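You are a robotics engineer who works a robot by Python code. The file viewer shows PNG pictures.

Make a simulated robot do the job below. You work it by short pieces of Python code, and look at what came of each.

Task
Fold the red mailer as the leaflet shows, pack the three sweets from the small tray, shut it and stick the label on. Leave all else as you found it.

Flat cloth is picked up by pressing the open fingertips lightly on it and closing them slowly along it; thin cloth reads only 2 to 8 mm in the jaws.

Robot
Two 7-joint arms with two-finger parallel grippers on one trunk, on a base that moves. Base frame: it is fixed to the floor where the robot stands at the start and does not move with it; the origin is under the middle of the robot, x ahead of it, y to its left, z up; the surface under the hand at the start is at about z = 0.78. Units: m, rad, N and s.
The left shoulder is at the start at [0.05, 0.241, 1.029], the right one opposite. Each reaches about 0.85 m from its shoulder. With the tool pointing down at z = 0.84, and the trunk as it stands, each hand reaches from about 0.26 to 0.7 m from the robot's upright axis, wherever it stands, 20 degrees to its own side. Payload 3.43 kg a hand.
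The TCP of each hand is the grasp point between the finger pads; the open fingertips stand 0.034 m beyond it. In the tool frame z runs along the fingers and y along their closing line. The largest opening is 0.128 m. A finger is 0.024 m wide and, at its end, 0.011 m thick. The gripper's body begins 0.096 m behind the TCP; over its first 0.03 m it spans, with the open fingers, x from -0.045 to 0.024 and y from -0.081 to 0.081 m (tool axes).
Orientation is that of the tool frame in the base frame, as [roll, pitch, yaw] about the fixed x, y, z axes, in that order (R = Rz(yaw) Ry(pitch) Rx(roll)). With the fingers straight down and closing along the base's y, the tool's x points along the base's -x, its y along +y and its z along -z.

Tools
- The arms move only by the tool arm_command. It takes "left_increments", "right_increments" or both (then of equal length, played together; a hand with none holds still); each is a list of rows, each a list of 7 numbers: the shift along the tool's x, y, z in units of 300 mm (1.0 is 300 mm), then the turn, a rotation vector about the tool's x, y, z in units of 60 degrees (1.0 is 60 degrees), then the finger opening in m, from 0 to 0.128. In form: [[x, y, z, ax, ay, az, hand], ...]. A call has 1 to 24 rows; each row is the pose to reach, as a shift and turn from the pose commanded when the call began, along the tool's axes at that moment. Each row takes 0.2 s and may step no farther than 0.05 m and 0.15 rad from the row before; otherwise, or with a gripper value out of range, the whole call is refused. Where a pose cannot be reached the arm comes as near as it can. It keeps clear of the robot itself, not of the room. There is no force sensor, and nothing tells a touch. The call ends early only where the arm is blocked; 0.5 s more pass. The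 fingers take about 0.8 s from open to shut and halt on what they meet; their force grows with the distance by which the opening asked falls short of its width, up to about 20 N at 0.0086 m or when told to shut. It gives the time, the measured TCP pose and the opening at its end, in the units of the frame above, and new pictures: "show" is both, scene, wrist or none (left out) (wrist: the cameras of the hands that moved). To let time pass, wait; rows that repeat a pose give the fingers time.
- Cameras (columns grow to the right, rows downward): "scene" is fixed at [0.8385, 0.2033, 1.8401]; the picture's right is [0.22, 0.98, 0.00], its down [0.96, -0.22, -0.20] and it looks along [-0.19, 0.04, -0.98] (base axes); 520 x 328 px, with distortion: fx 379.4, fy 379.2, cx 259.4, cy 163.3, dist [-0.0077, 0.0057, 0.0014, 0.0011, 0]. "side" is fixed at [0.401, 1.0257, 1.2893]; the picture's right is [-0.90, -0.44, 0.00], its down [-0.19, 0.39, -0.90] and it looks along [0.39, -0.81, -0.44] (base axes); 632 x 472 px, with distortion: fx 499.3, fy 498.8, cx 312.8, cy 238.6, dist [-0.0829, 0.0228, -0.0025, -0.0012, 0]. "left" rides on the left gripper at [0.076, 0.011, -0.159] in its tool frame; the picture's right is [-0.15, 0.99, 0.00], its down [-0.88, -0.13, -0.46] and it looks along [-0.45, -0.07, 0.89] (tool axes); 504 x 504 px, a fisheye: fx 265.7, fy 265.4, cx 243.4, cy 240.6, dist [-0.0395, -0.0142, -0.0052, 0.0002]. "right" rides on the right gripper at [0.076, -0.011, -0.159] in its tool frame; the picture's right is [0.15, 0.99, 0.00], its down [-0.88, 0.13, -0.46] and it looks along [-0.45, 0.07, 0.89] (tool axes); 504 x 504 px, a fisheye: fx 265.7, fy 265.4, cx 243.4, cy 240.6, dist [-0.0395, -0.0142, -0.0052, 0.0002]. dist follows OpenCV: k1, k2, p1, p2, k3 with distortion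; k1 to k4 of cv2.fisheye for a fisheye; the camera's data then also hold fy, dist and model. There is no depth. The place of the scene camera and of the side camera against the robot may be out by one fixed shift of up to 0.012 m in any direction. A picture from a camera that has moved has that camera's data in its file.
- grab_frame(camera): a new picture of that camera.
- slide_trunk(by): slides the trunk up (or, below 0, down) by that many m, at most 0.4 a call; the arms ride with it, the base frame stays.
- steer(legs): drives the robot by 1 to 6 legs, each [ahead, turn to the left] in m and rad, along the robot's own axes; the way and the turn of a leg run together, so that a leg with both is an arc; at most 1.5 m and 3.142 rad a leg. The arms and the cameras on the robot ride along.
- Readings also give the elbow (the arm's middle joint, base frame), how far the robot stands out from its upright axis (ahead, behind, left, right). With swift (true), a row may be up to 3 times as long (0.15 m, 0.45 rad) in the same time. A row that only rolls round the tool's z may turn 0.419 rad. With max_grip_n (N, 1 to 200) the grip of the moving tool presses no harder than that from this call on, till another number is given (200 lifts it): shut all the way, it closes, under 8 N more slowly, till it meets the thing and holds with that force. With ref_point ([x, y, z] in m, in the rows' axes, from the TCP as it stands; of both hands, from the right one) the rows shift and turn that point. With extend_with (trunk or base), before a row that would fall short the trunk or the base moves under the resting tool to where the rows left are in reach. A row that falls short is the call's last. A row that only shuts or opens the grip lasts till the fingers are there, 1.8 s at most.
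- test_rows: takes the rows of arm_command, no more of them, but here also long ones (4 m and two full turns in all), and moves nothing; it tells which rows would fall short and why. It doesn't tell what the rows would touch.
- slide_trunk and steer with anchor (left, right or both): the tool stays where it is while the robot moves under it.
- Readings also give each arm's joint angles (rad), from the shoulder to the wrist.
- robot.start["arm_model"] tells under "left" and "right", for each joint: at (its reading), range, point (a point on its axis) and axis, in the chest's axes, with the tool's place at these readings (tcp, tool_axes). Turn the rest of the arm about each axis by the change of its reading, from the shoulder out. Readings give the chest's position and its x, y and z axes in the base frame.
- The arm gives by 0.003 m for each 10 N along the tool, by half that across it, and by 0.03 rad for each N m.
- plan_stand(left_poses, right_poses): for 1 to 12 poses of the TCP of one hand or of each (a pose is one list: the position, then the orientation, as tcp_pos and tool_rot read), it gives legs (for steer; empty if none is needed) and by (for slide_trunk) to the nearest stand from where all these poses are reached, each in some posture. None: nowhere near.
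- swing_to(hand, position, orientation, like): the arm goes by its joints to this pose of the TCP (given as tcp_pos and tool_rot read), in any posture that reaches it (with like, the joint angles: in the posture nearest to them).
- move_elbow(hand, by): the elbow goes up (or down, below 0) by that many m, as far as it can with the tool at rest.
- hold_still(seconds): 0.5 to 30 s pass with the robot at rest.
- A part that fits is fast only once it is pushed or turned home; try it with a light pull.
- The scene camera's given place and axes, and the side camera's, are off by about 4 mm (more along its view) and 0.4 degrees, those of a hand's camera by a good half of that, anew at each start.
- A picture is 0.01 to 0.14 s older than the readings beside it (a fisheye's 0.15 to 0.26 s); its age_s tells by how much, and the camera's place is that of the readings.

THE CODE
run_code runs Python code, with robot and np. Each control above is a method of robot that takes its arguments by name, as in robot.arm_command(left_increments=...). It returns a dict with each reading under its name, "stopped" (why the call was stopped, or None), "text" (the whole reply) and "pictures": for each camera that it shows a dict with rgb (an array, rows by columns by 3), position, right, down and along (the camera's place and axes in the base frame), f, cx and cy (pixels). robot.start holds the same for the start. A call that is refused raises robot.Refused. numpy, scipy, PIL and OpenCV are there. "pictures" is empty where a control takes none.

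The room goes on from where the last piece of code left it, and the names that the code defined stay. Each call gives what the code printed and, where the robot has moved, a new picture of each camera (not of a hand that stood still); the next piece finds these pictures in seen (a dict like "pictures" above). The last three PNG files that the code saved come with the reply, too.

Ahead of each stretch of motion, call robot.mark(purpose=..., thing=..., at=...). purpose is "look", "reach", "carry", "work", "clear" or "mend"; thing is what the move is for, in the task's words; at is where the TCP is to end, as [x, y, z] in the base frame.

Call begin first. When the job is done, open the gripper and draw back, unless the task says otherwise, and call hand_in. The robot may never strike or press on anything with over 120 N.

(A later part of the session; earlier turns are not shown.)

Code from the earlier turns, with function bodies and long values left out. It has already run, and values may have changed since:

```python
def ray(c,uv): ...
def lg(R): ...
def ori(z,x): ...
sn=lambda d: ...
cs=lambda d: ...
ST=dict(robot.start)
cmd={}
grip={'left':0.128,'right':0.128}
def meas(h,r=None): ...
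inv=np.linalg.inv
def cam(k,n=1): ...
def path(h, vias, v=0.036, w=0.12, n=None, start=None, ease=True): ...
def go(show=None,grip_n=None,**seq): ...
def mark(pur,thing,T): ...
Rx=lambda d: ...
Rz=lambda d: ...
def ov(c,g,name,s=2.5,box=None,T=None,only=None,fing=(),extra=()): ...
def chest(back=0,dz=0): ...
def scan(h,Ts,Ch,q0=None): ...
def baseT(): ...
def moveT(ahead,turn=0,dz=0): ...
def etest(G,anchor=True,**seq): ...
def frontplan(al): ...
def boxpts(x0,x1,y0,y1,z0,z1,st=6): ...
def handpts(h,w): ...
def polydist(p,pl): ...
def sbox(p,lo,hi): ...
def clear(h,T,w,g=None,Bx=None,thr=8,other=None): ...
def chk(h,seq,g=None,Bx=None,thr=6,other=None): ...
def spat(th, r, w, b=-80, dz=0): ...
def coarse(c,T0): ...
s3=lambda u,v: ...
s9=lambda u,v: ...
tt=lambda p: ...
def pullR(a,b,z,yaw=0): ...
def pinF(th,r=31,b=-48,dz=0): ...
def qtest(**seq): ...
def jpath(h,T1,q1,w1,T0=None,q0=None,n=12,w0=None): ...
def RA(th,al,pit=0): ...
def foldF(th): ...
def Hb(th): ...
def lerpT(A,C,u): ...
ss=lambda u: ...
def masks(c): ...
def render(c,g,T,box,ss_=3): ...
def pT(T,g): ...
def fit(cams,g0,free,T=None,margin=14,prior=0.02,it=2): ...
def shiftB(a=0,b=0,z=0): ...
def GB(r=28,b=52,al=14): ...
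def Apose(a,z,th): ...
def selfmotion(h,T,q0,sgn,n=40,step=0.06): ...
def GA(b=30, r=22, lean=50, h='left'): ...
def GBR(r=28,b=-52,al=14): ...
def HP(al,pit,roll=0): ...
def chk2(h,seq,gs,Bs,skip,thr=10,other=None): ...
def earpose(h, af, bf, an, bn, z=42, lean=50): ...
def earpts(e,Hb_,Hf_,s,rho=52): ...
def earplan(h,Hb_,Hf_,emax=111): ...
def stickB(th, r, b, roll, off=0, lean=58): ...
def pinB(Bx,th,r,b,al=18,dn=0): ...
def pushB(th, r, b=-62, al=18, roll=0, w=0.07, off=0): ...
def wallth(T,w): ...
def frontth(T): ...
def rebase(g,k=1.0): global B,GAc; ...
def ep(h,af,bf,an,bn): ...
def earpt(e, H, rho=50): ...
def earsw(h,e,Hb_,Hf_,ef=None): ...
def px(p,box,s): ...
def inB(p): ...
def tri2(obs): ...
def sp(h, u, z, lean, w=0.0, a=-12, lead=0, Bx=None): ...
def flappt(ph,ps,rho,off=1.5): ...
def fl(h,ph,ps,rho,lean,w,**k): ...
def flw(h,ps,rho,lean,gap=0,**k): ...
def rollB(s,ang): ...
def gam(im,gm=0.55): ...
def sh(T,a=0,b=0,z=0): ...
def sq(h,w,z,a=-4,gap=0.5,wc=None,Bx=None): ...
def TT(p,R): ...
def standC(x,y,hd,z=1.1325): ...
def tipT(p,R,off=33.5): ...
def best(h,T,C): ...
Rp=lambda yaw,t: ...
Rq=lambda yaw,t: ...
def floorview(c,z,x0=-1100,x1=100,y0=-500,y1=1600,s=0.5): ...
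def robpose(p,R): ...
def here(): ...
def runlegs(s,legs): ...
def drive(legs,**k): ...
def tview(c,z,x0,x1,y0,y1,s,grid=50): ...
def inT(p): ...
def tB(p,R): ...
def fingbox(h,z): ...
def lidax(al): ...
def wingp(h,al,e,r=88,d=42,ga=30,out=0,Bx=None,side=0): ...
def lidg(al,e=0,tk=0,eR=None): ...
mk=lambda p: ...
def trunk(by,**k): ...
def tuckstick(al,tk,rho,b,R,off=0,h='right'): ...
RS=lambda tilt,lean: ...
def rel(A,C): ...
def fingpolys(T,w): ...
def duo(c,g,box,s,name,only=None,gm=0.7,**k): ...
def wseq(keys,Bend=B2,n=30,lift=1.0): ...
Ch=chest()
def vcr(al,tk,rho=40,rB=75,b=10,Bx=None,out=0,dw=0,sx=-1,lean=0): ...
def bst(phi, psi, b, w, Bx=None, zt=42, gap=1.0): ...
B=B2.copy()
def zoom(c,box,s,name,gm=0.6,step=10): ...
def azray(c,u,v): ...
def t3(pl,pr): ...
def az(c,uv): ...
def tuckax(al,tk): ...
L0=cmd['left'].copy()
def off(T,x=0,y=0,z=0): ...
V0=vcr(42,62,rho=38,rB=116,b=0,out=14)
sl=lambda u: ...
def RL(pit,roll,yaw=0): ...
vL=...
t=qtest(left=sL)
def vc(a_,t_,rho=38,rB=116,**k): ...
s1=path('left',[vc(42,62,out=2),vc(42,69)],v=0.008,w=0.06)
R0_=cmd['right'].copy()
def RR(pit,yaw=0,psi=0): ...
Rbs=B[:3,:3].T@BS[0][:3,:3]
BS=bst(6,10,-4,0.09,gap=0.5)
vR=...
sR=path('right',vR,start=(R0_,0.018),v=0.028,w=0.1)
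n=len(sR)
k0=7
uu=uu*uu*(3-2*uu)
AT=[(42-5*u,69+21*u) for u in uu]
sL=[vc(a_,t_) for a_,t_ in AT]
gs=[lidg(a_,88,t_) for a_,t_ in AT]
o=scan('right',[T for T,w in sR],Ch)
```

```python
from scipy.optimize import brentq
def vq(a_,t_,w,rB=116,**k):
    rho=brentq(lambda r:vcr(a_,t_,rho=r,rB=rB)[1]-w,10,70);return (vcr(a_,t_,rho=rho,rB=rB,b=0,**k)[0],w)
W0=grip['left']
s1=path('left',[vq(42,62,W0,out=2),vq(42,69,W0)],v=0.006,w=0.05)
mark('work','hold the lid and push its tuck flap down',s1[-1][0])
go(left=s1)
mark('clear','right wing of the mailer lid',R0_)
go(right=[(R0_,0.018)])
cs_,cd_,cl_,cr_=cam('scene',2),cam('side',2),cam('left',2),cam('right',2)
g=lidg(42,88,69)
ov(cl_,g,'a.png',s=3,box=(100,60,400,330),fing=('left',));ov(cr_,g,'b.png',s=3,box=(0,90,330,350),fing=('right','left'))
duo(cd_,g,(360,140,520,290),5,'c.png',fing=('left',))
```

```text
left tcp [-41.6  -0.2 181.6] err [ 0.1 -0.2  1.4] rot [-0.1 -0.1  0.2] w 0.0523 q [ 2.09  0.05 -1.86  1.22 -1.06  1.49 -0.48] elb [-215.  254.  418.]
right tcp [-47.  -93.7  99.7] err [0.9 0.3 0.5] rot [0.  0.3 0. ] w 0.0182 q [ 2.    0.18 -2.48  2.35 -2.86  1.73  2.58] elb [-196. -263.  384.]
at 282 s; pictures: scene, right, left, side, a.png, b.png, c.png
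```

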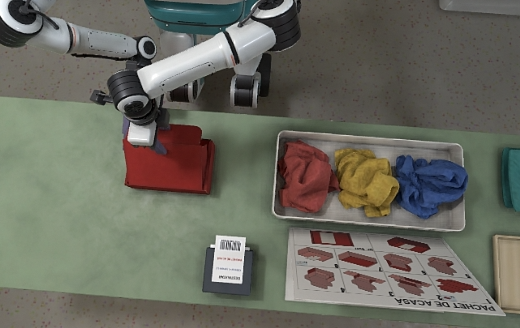

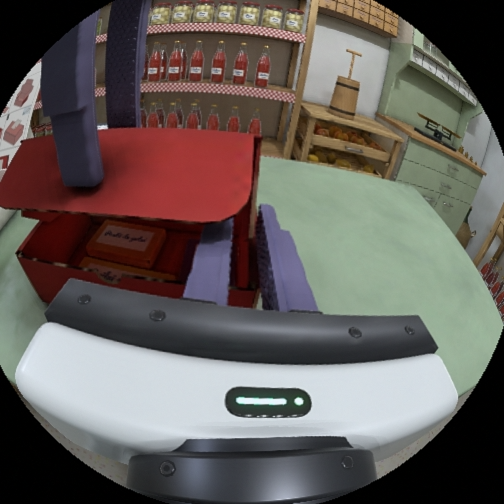

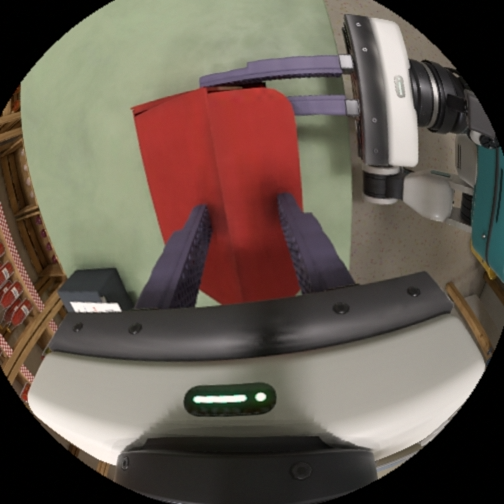

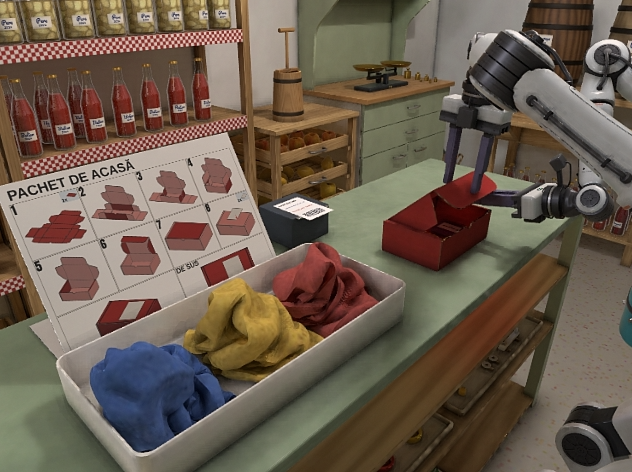

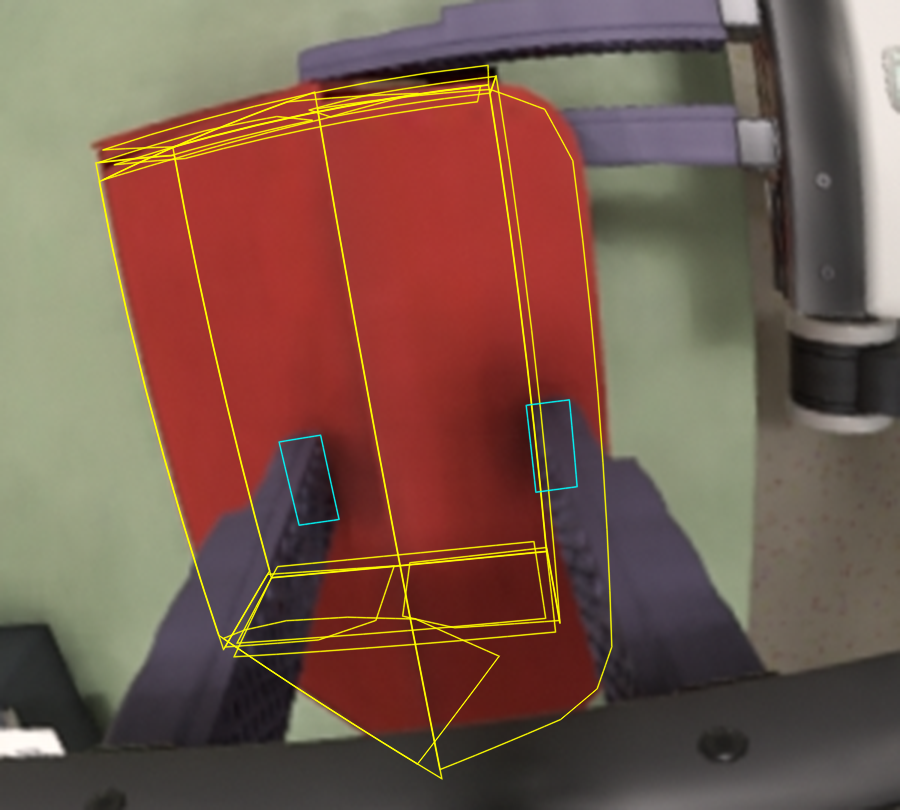

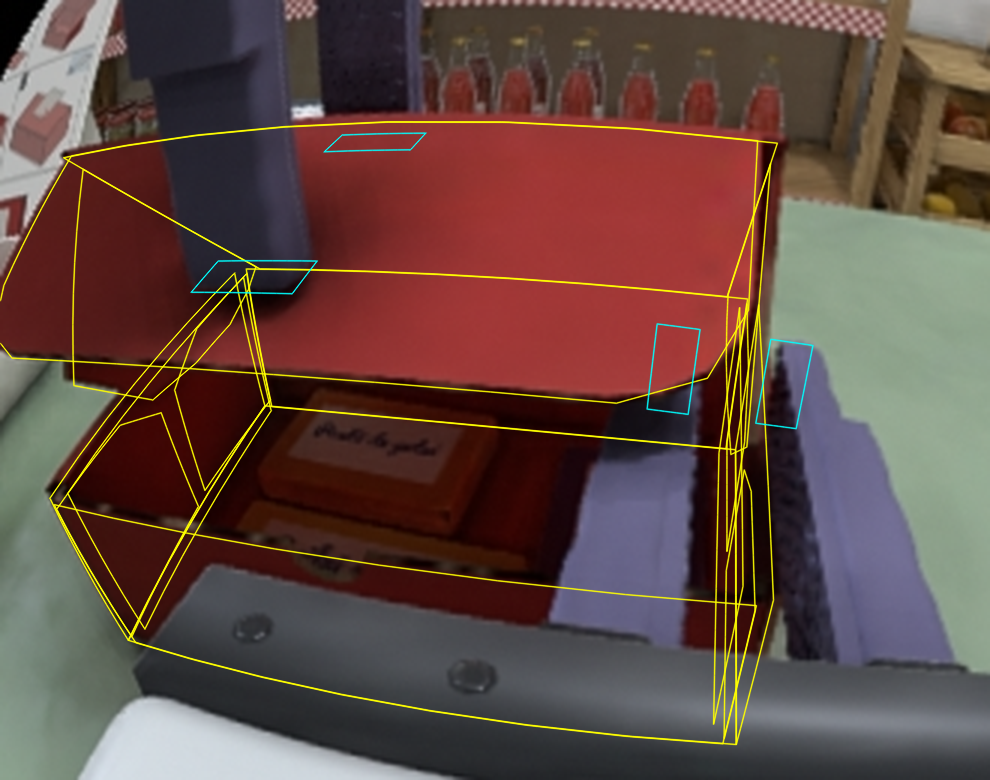

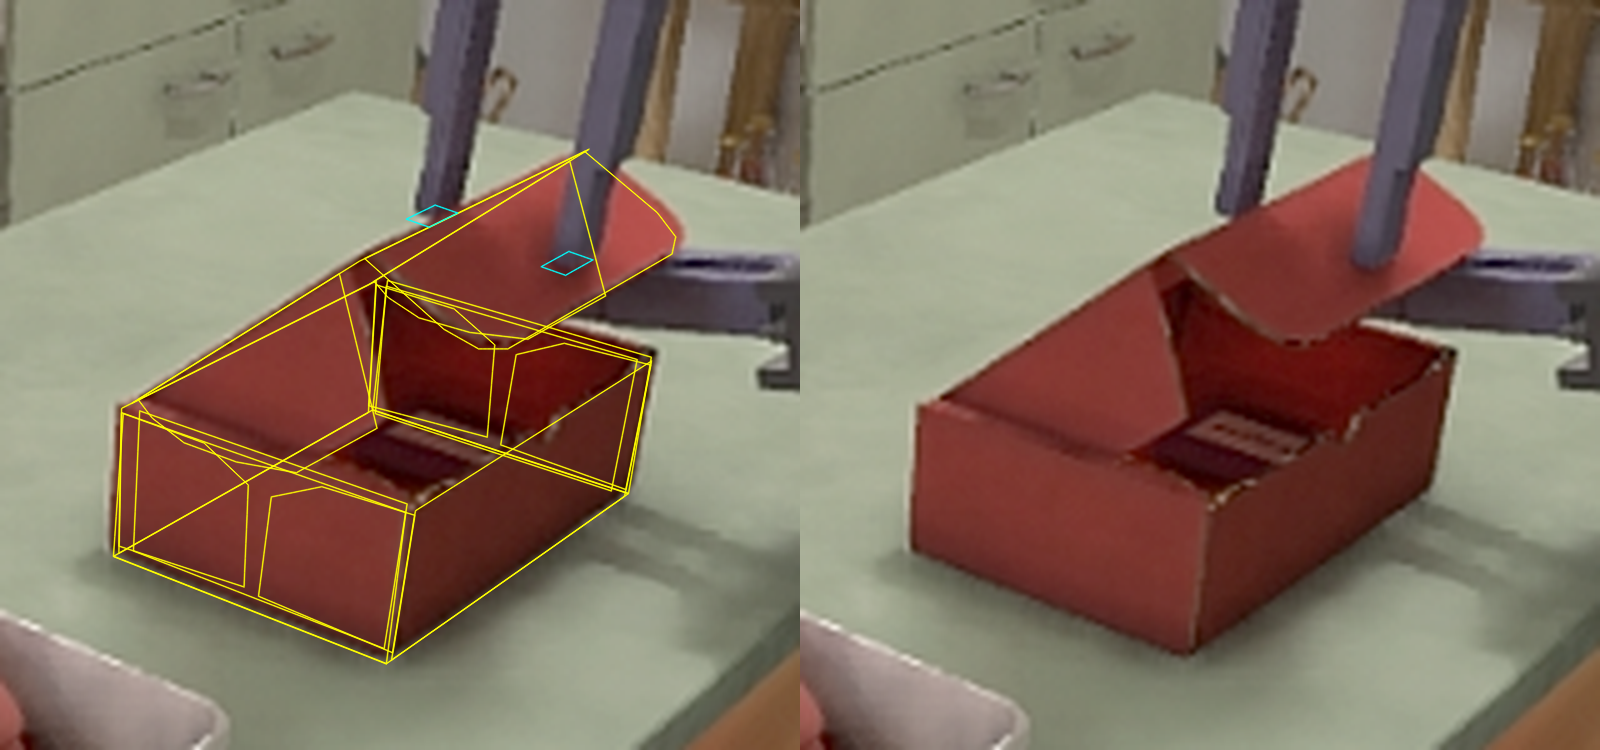

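```python
sR=path('right',vR[:-1],v=0.028,w=0.1);n=len(sR)
k0=7;uu=np.clip((np.arange(1,n+1)-k0)/(n-k0-3),0,1);uu=uu*uu*(3-2*uu)
AT=[(42-5*u,69+21*u) for u in uu]
wq=lambda t_:W0 if t_<72 else (0.0492 if t_<83 else 0.0456)
sL=[vq(a_,t_,wq(t_)) for a_,t_ in AT]
t=qtest(right=sR,left=sL);print(n,t)
gs=[lidg(a_,88,t_) for a_,t_ in AT];chk('right',sR,gs,thr=10,other=sL)
if 'every' in t:
    mark('work','fold the tuck flap in; right hand behind the mailer to steady it',sL[-1][0])
    go(left=sL,right=sR)
    cs_,cd_,cl_,cr_=cam('scene',2),cam('side',2),cam('left',2),cam('right',2)
    g=lidg(37,88,90)
    ov(cl_,g,'a.png',s=3,box=(100,40,400,330),fing=('left','right'));ov(cr_,g,'b.png',s=3,box=(80,90,430,350),fing=('right','left'))
    duo(cd_,g,(360,140,520,290),5,'c.png',fing=('left','right'))
```

```text
21 every row is in reach
0 f+/wR:3.3
1 f+/wR:7.3
3 f-/wR:7.5
12 body/hand:24.6
left tcp [-53.2  -1.  162.1] err [ 0.5 -1.  -0.5] rot [-0.   0.4  0.1] w 0.0457 q [ 2.23  0.1  -1.96  1.64 -1.32  1.2  -0.13] elb [-239.  276.  456.]
right tcp [ 91.9 -10.2  80.3] err [-3.  -0.4 -2.5] rot [-0.2  0.3  0.1] w 0.0903 q [ 1.77  0.04 -1.91  0.73 -1.11  1.33  0.62] elb [-180. -214.  324.]
at 287 s; pictures: scene, right, left, side, a.png, b.png, c.png
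```

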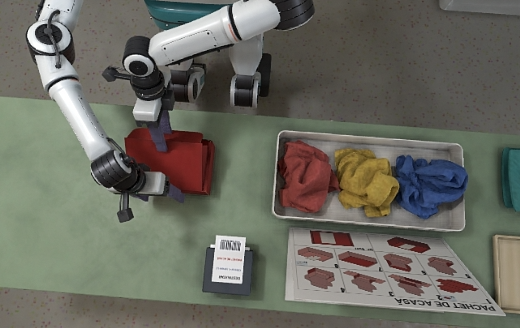

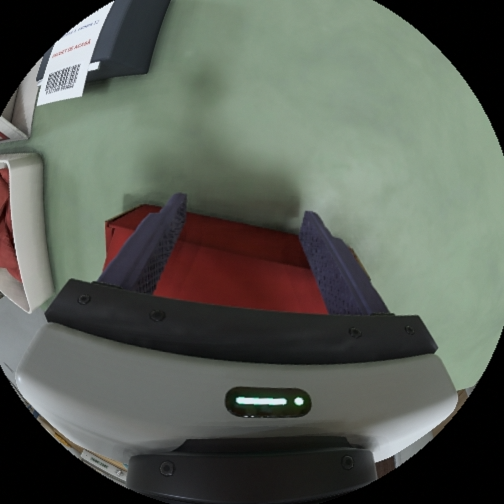

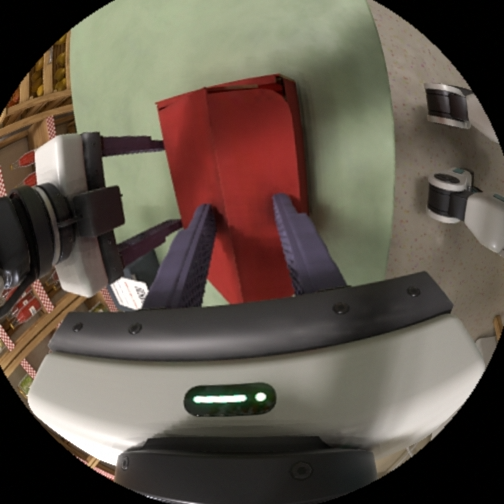

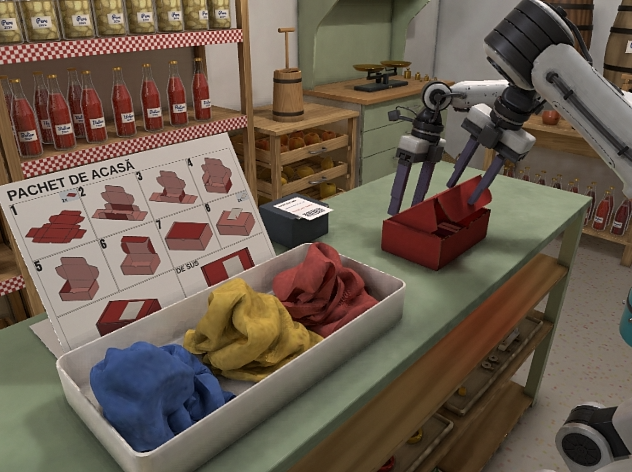

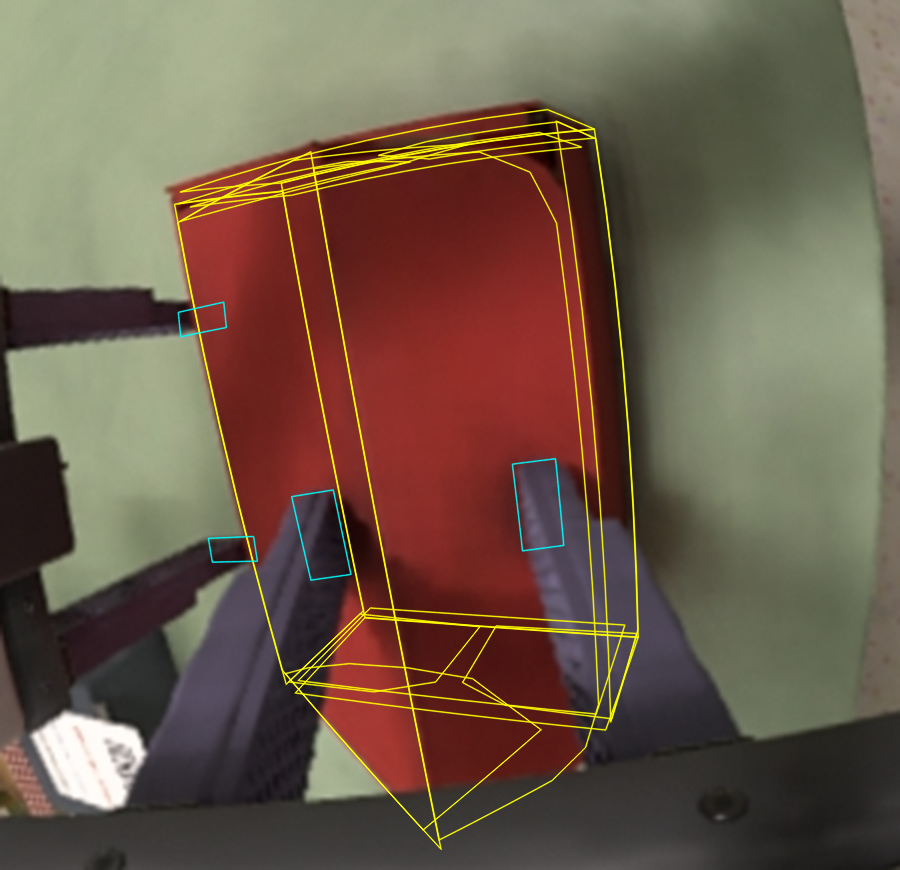

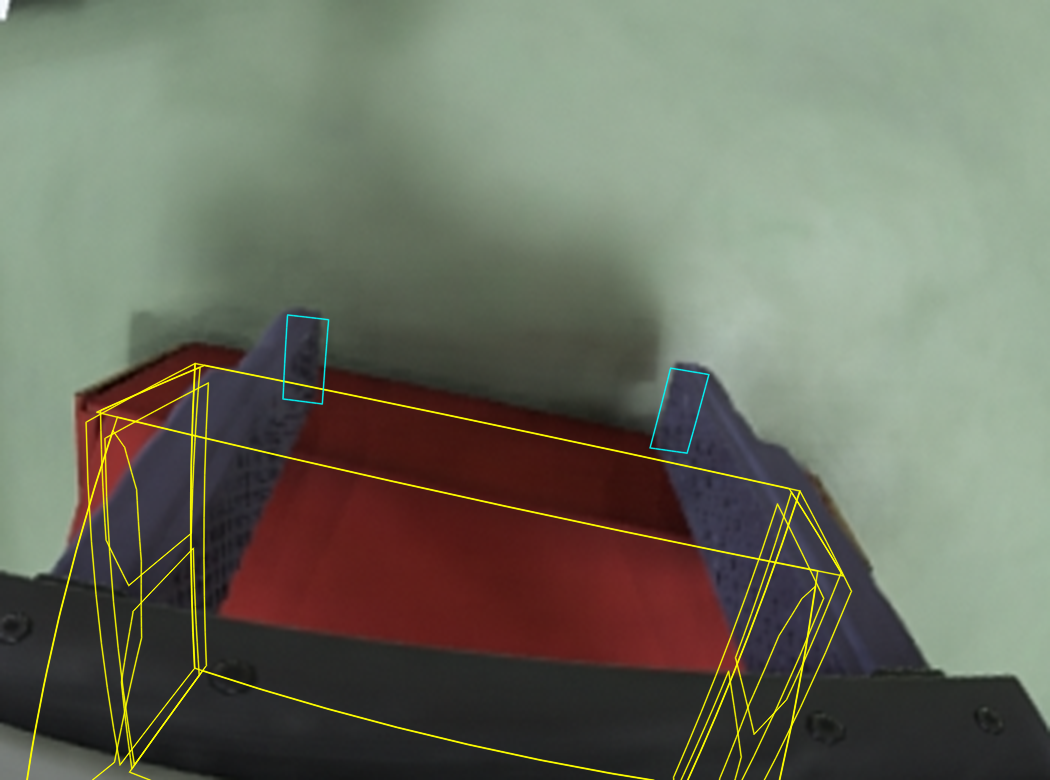

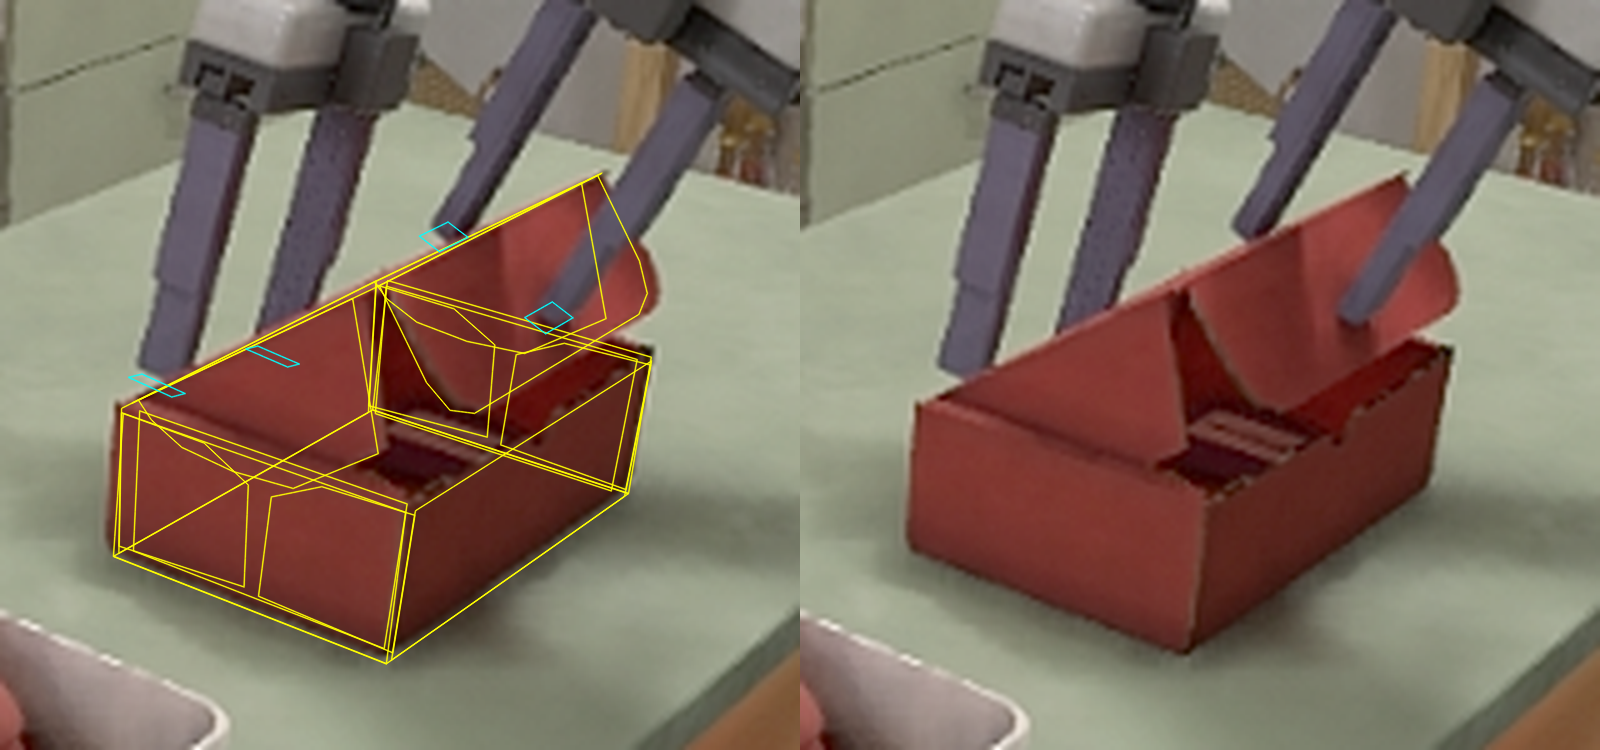

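```python
B=sh(B,a=1.5)
BS=(sh(bst(6,10,-4,0.09,gap=0.5)[0],a=2.5),0.09)
AT=[(37,90.5),(36.8,91.5),(36.3,93),(35.6,95),(34.8,97.5),(34,100),(33.2,102.3),(32.4,104.3),(31.7,106),(31.2,107),(31,107.5)]
wq=lambda t_:0.0456 if t_<92 else (0.0420 if t_<101 else 0.0385)
sL=[vq(a_,t_,wq(t_)) for a_,t_ in AT]
sR=path('right',[BS],n=3)
t=qtest(right=sR,left=sL);print(t)
chk('left',sL,[lidg(a_,88,t_) for a_,t_ in AT],thr=8,other=BS)
if 'every' in t:
    mark('work','fold the tuck flap in over the inside of the front wall',sL[-1][0])
    go(left=sL,right=sR)
    cs_,cd_,cl_,cr_=cam('scene',2),cam('side',3),cam('left',2),cam('right',2)
    g=lidg(31,88,107.5)
    duo(cl_,g,(180,50,340,310),5,'a.png',fing=('left',),gm=0.55);ov(cr_,g,'b.png',s=3,box=(80,90,430,350),fing=('right','left'))
    duo(cd_,g,(370,160,510,280),6,'c.png',fing=('left','right'))
```

```text
every row is in reach
0 f+/tuck:-0.3 f-/lid:-0.1
1 f+/tuck:-0.3 f-/lid:-0.1
2 f+/tuck:-0.4 f-/lid:-0.3
3 f+/tuck:-0.4 f-/lid:-0.2
4 f+/tuck:-0.4 f-/lid:-0.2
5 f+/tuck:-0.4 f-/lid:-0.2 f-/tuck:7.9
6 f+/tuck:-0.5 f-/lid:-0.4 f-/tuck:7.9
7 f+/tuck:-0.5 f-/lid:-0.4 f-/tuck:7.2
8 f+/tuck:-0.5 f-/lid:-0.4 f-/tuck:6.6
9 f+/tuck:-0.5 f-/lid:-0.4 f-/tuck:6.2
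10 f+/tuck:-0.5 f-/lid:-0.4 f-/tuck:6
left tcp [-64.6  -1.  143.6] err [-1.6 -1.   0.5] rot [ 0.   0.3 -0.1] w 0.0392 q [ 2.34  0.02 -2.09  1.94 -1.72  1.07  0.36] elb [-257.  252.  479.]
right tcp [ 87.2 -11.7  75.1] err [-1.3 -1.9  0.3] rot [-0.2  0.1 -0.1] w 0.0903 q [ 1.77  0.07 -1.92  0.79 -1.12  1.3   0.65] elb [-184. -222.  324.]
at 289 s; pictures: scene, right, left, side, a.png, b.png, c.png
```

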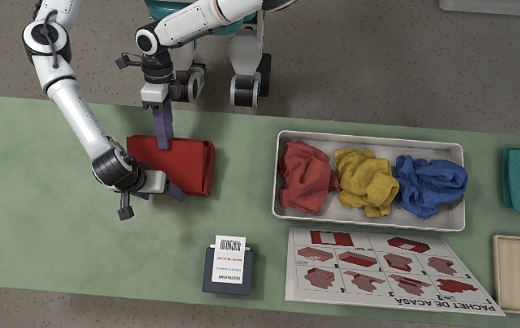

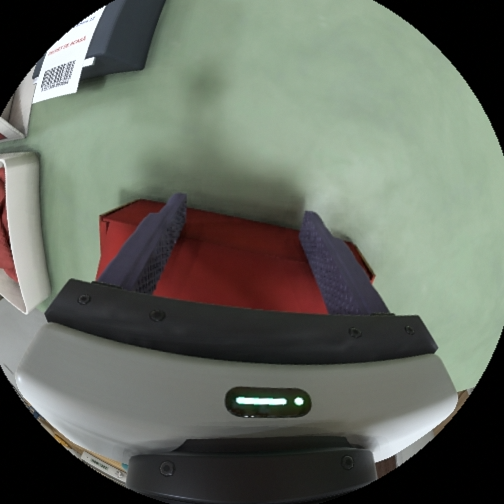

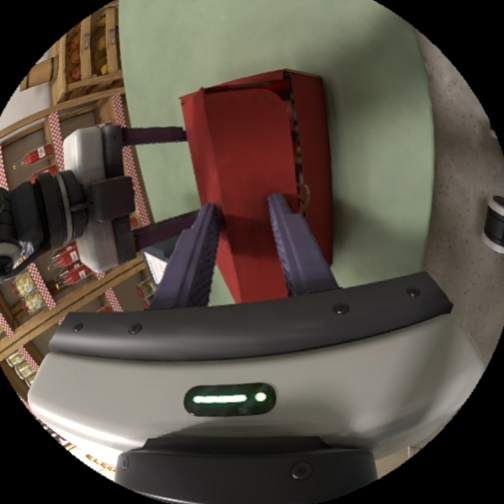

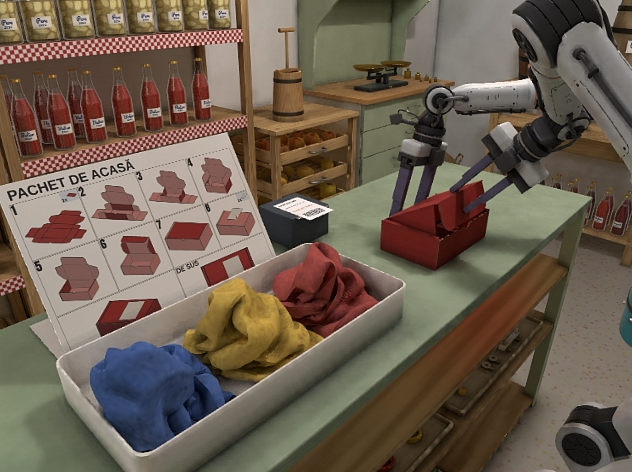

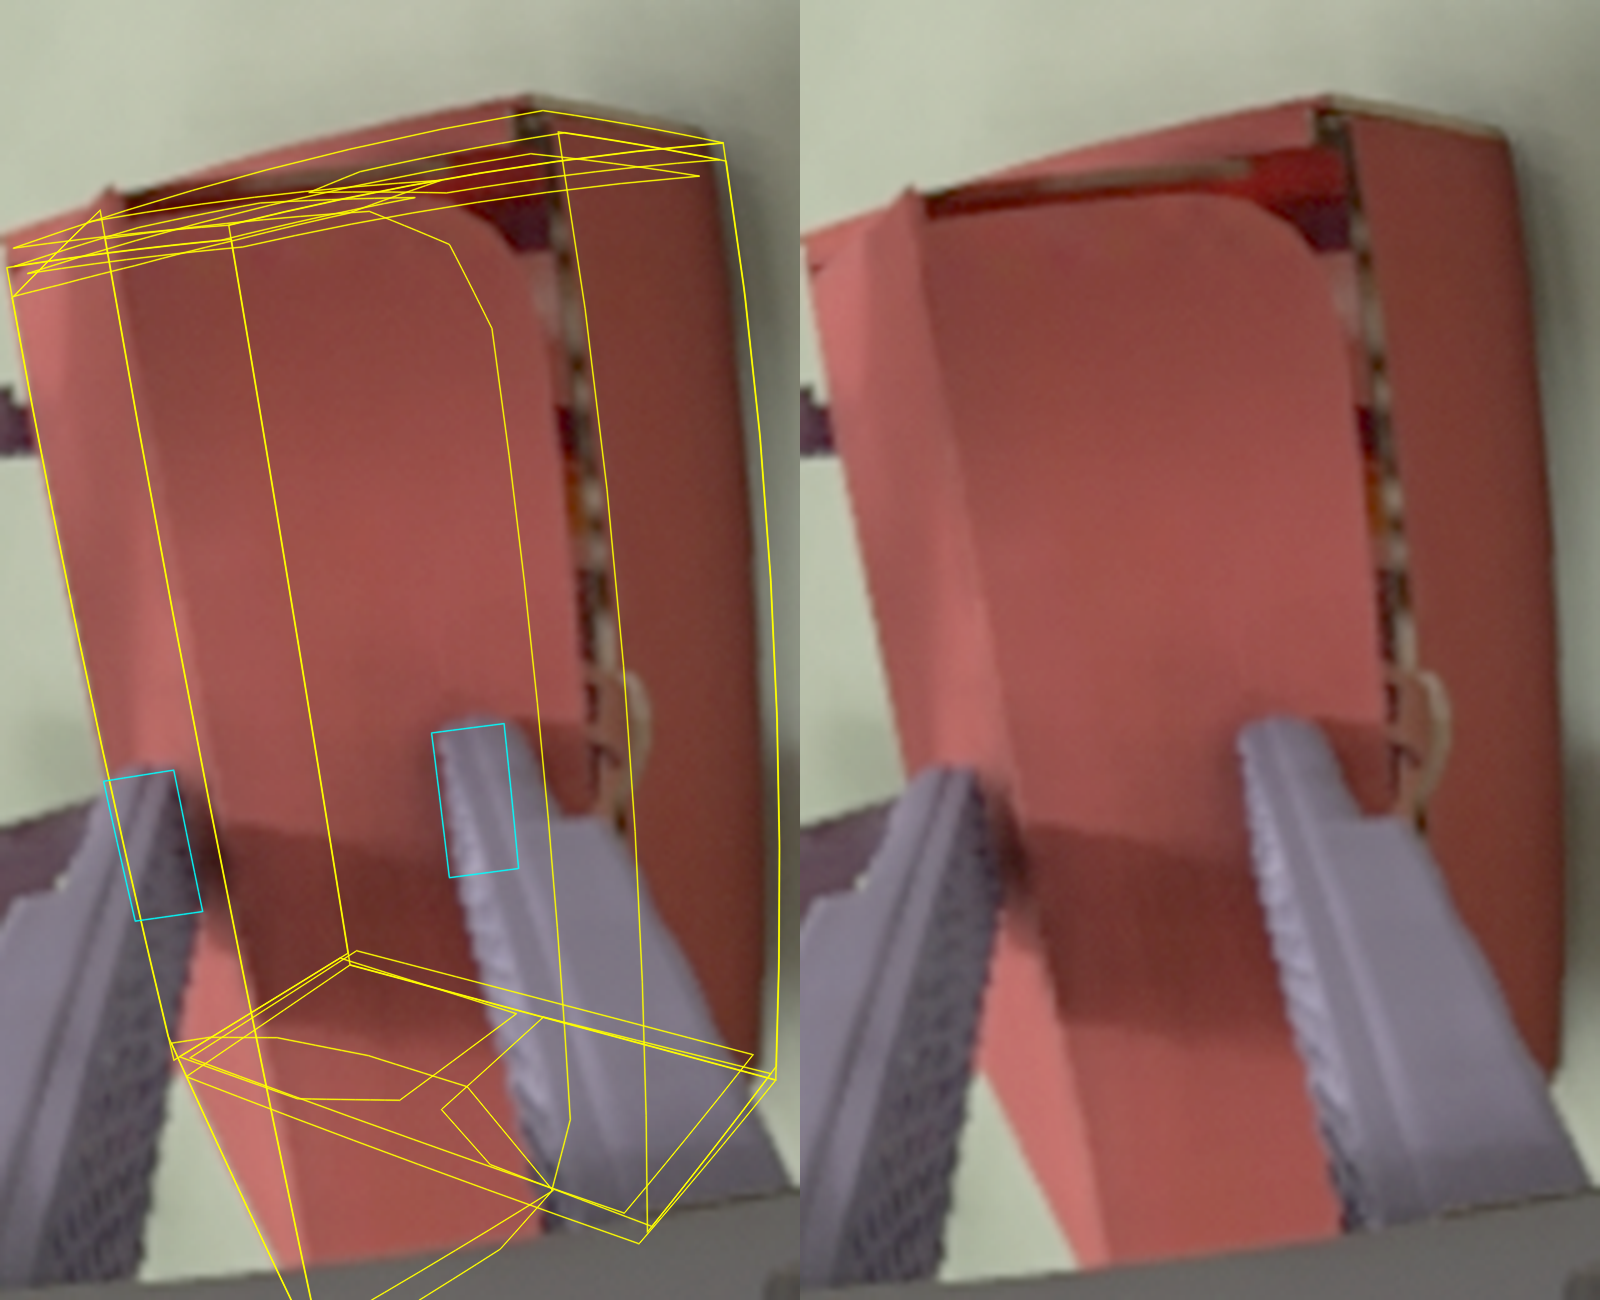

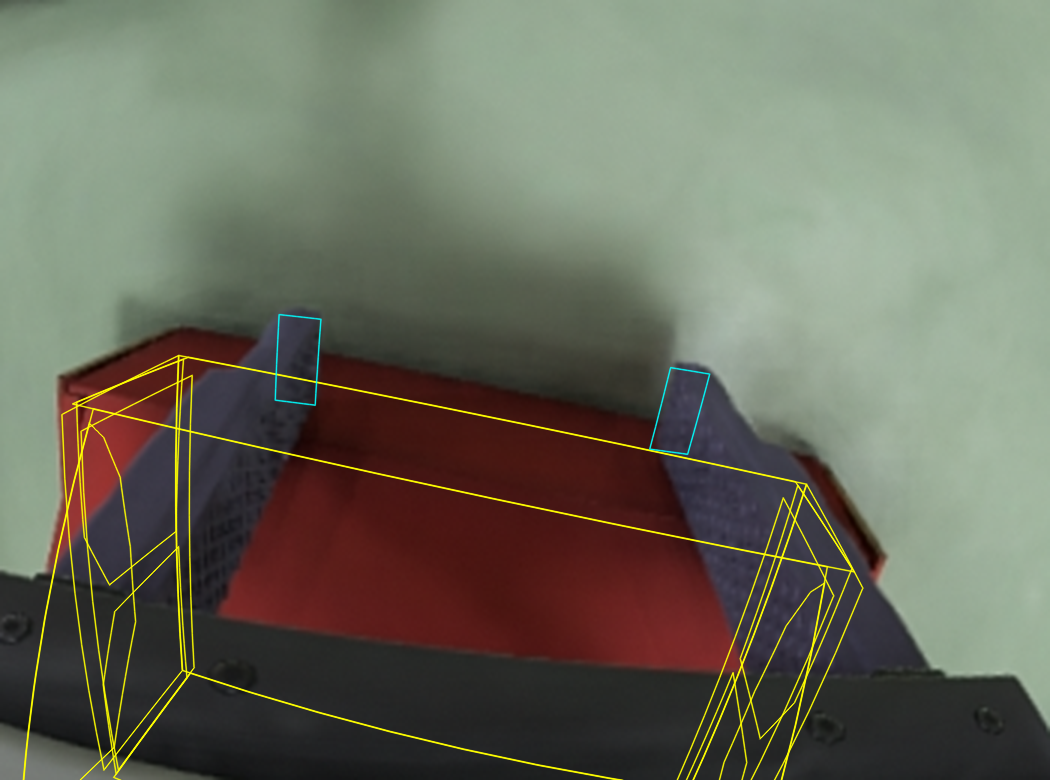

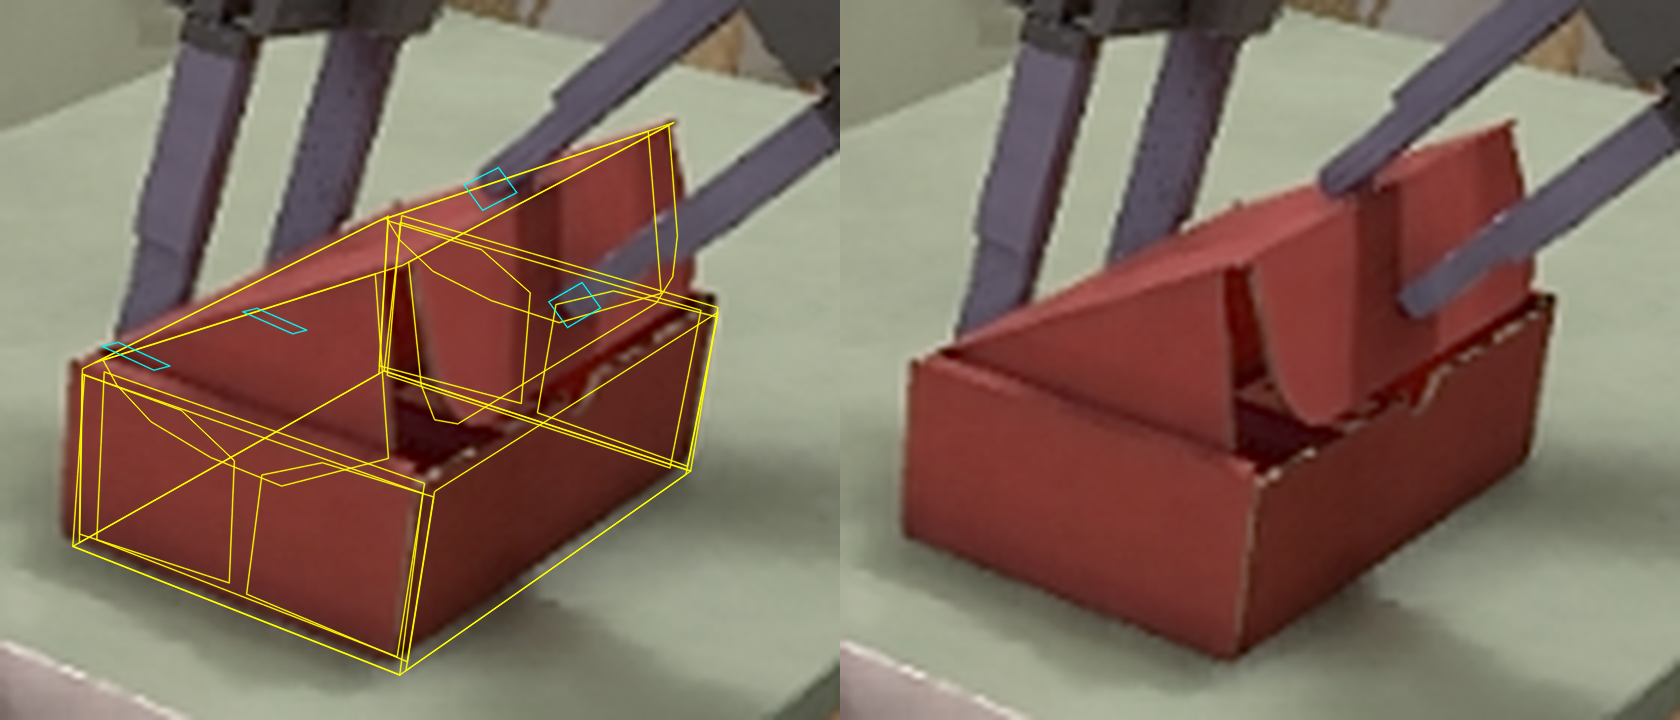

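```python
def azl(c,uv,z=None,a=None,b=None):
    o=(inv(B)@np.r_[c['position'],1])[:3]*1000;d=B[:3,:3].T@ray(c,uv)
    k=(z-o[2])/d[2] if z is not None else ((a-o[0])/d[0] if a is not None else (b-o[1])/d[1])
    return np.round(o+k*d,1),round(d[2]/d[0],2)
bx=(180,50)
P=lambda x,y:px((x-800,y),bx,5)
print('tip',[azl(cl_,P(*p),z=80) for p in((1337,300),(1358,420),(1378,600),(1390,760))])
print('front top mid',[azl(cl_,P(*p),z=71) for p in((1352,160),(1372,320),(1392,480),(1405,620))])
print('corner',[azl(cl_,P(*p),z=141.5) for p in((922,230),(965,500),(1005,760),(1095,1200))])
print('front bottom',[azl(cl_,P(*p),z=0) for p in((1512,160),(1535,400),(1555,700))])
bx2=(370,160);P2=lambda x,y:px((x-840,y),bx2,6)
print('side corner',azl(cd_,P2(1245,262),b=92),'edge',azl(cd_,P2(1283,378),b=92),'front top',azl(cd_,P2(1257,485),b=105),'front bot',azl(cd_,P2(1237,660),b=107.5),'back top',azl(cd_,P2(912,362),b=109),'back bot',azl(cd_,P2(903,535),b=109))
print('side tip',[azl(cd_,P2(*p),z=80) for p in((1350,410),(1450,347),(1520,303))],'front',[azl(cd_,P2(*p),z=71) for p in((1300,452),(1480,350),(1540,310))])
M=meas('left');w=ST['left_gripper_width']/2
print('fingers',[inB((M@np.array([0,s*w,.0335,1]))[:3]) for s in(1,-1)], 'side A',azl(cd_,P2(1400,300),b=11))
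```

```text
tip [(array([-68.3, -75.8,  80. ]), np.float64(-1.6)), (array([-69.2, -56.8,  80. ]), np.float64(-1.62)), (array([-69.2, -28.1,  80. ]), np.float64(-1.62)), (array([-68.8,  -1.4,  80. ]), np.float64(-1.61))]
front top mid [(array([-69.3, -98.7,  71. ]), np.float64(-1.7)), (array([-68.6, -72.1,  71. ]), np.float64(-1.69)), (array([-68.7, -45.9,  71. ]), np.float64(-1.69)), (array([-68.4, -22.6,  71. ]), np.float64(-1.69))]
corner [(array([-49.8, -92.2, 141.5]), np.float64(-0.88)), (array([-48.9, -56.3, 141.5]), np.float64(-0.87)), (array([-47.2, -20.5, 141.5]), np.float64(-0.86)), (array([-47.7,  53.5, 141.5]), np.float64(-0.87))]
front bottom [(array([ -64.9, -104. ,   -0. ]), np.float64(-2.27)), (array([-63.1, -52.5,   0. ]), np.float64(-2.24)), (array([-62.8,  12.8,   0. ]), np.float64(-2.23))]
side corner (array([-44.,  92., 140.]), np.float64(-0.82)) edge (array([-62.7,  92. , 104.4]), np.float64(-0.94)) front top (array([-64.9, 105. ,  70.8]), np.float64(-1.03)) front bot (array([-67. , 107.5,   6.5]), np.float64(-1.18)) back top (array([ 72.9, 109. ,  74. ]), np.float64(-0.77)) back bot (array([ 71.9, 109. ,   5.3]), np.float64(-0.89))
side tip [(array([-67.1,  49.8,  80. ]), np.float64(-1.01)), (array([-66.5, -22.9,  80. ]), np.float64(-1.01)), (array([-66.2, -78. ,  80. ]), np.float64(-1.01))] front [(array([-62.6,  73.4,  71. ]), np.float64(-1.02)), (array([-66.9, -47.7,  71. ]), np.float64(-1.03)), (array([-65.9, -97.9,  71. ]), np.float64(-1.03))]
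fingers [array([-57.2,  -1. , 105.5]), array([-27.8,  -1.1, 131.4])] side A (array([-61.1,  11. , 106.9]), np.float64(-0.93))
at 289 s; pictures: none, as the robot has not moved
```

```python
AT=[(31,108.5),(30.9,111),(30.7,113.5),(30.5,115.3),(30.4,116)]
sL=[vq(a_,t_,0.035) for a_,t_ in AT]
t=qtest(left=sL);print(t)
if 'every' in t:
    go(left=sL)
    cd_,cl_=cam('side',3),cam('left',2)
    g=lidg(30.4,88,108)
    duo(cl_,g,(180,50,340,310),5,'a.png',fing=('left',),gm=0.55)
    duo(cd_,g,(370,160,510,280),6,'c.png',fing=('left','right'))
```

```text
every row is in reach
left tcp [-64.8  -1.5 138.1] err [-1.1 -1.5 -0.8] rot [ 0.   0.2 -0.2] w 0.0352 q [ 2.37 -0.04 -2.13  2.01 -1.88  1.09  0.56] elb [-266.  231.  482.]
at 291 s; pictures: scene, left, side, a.png, c.png
```

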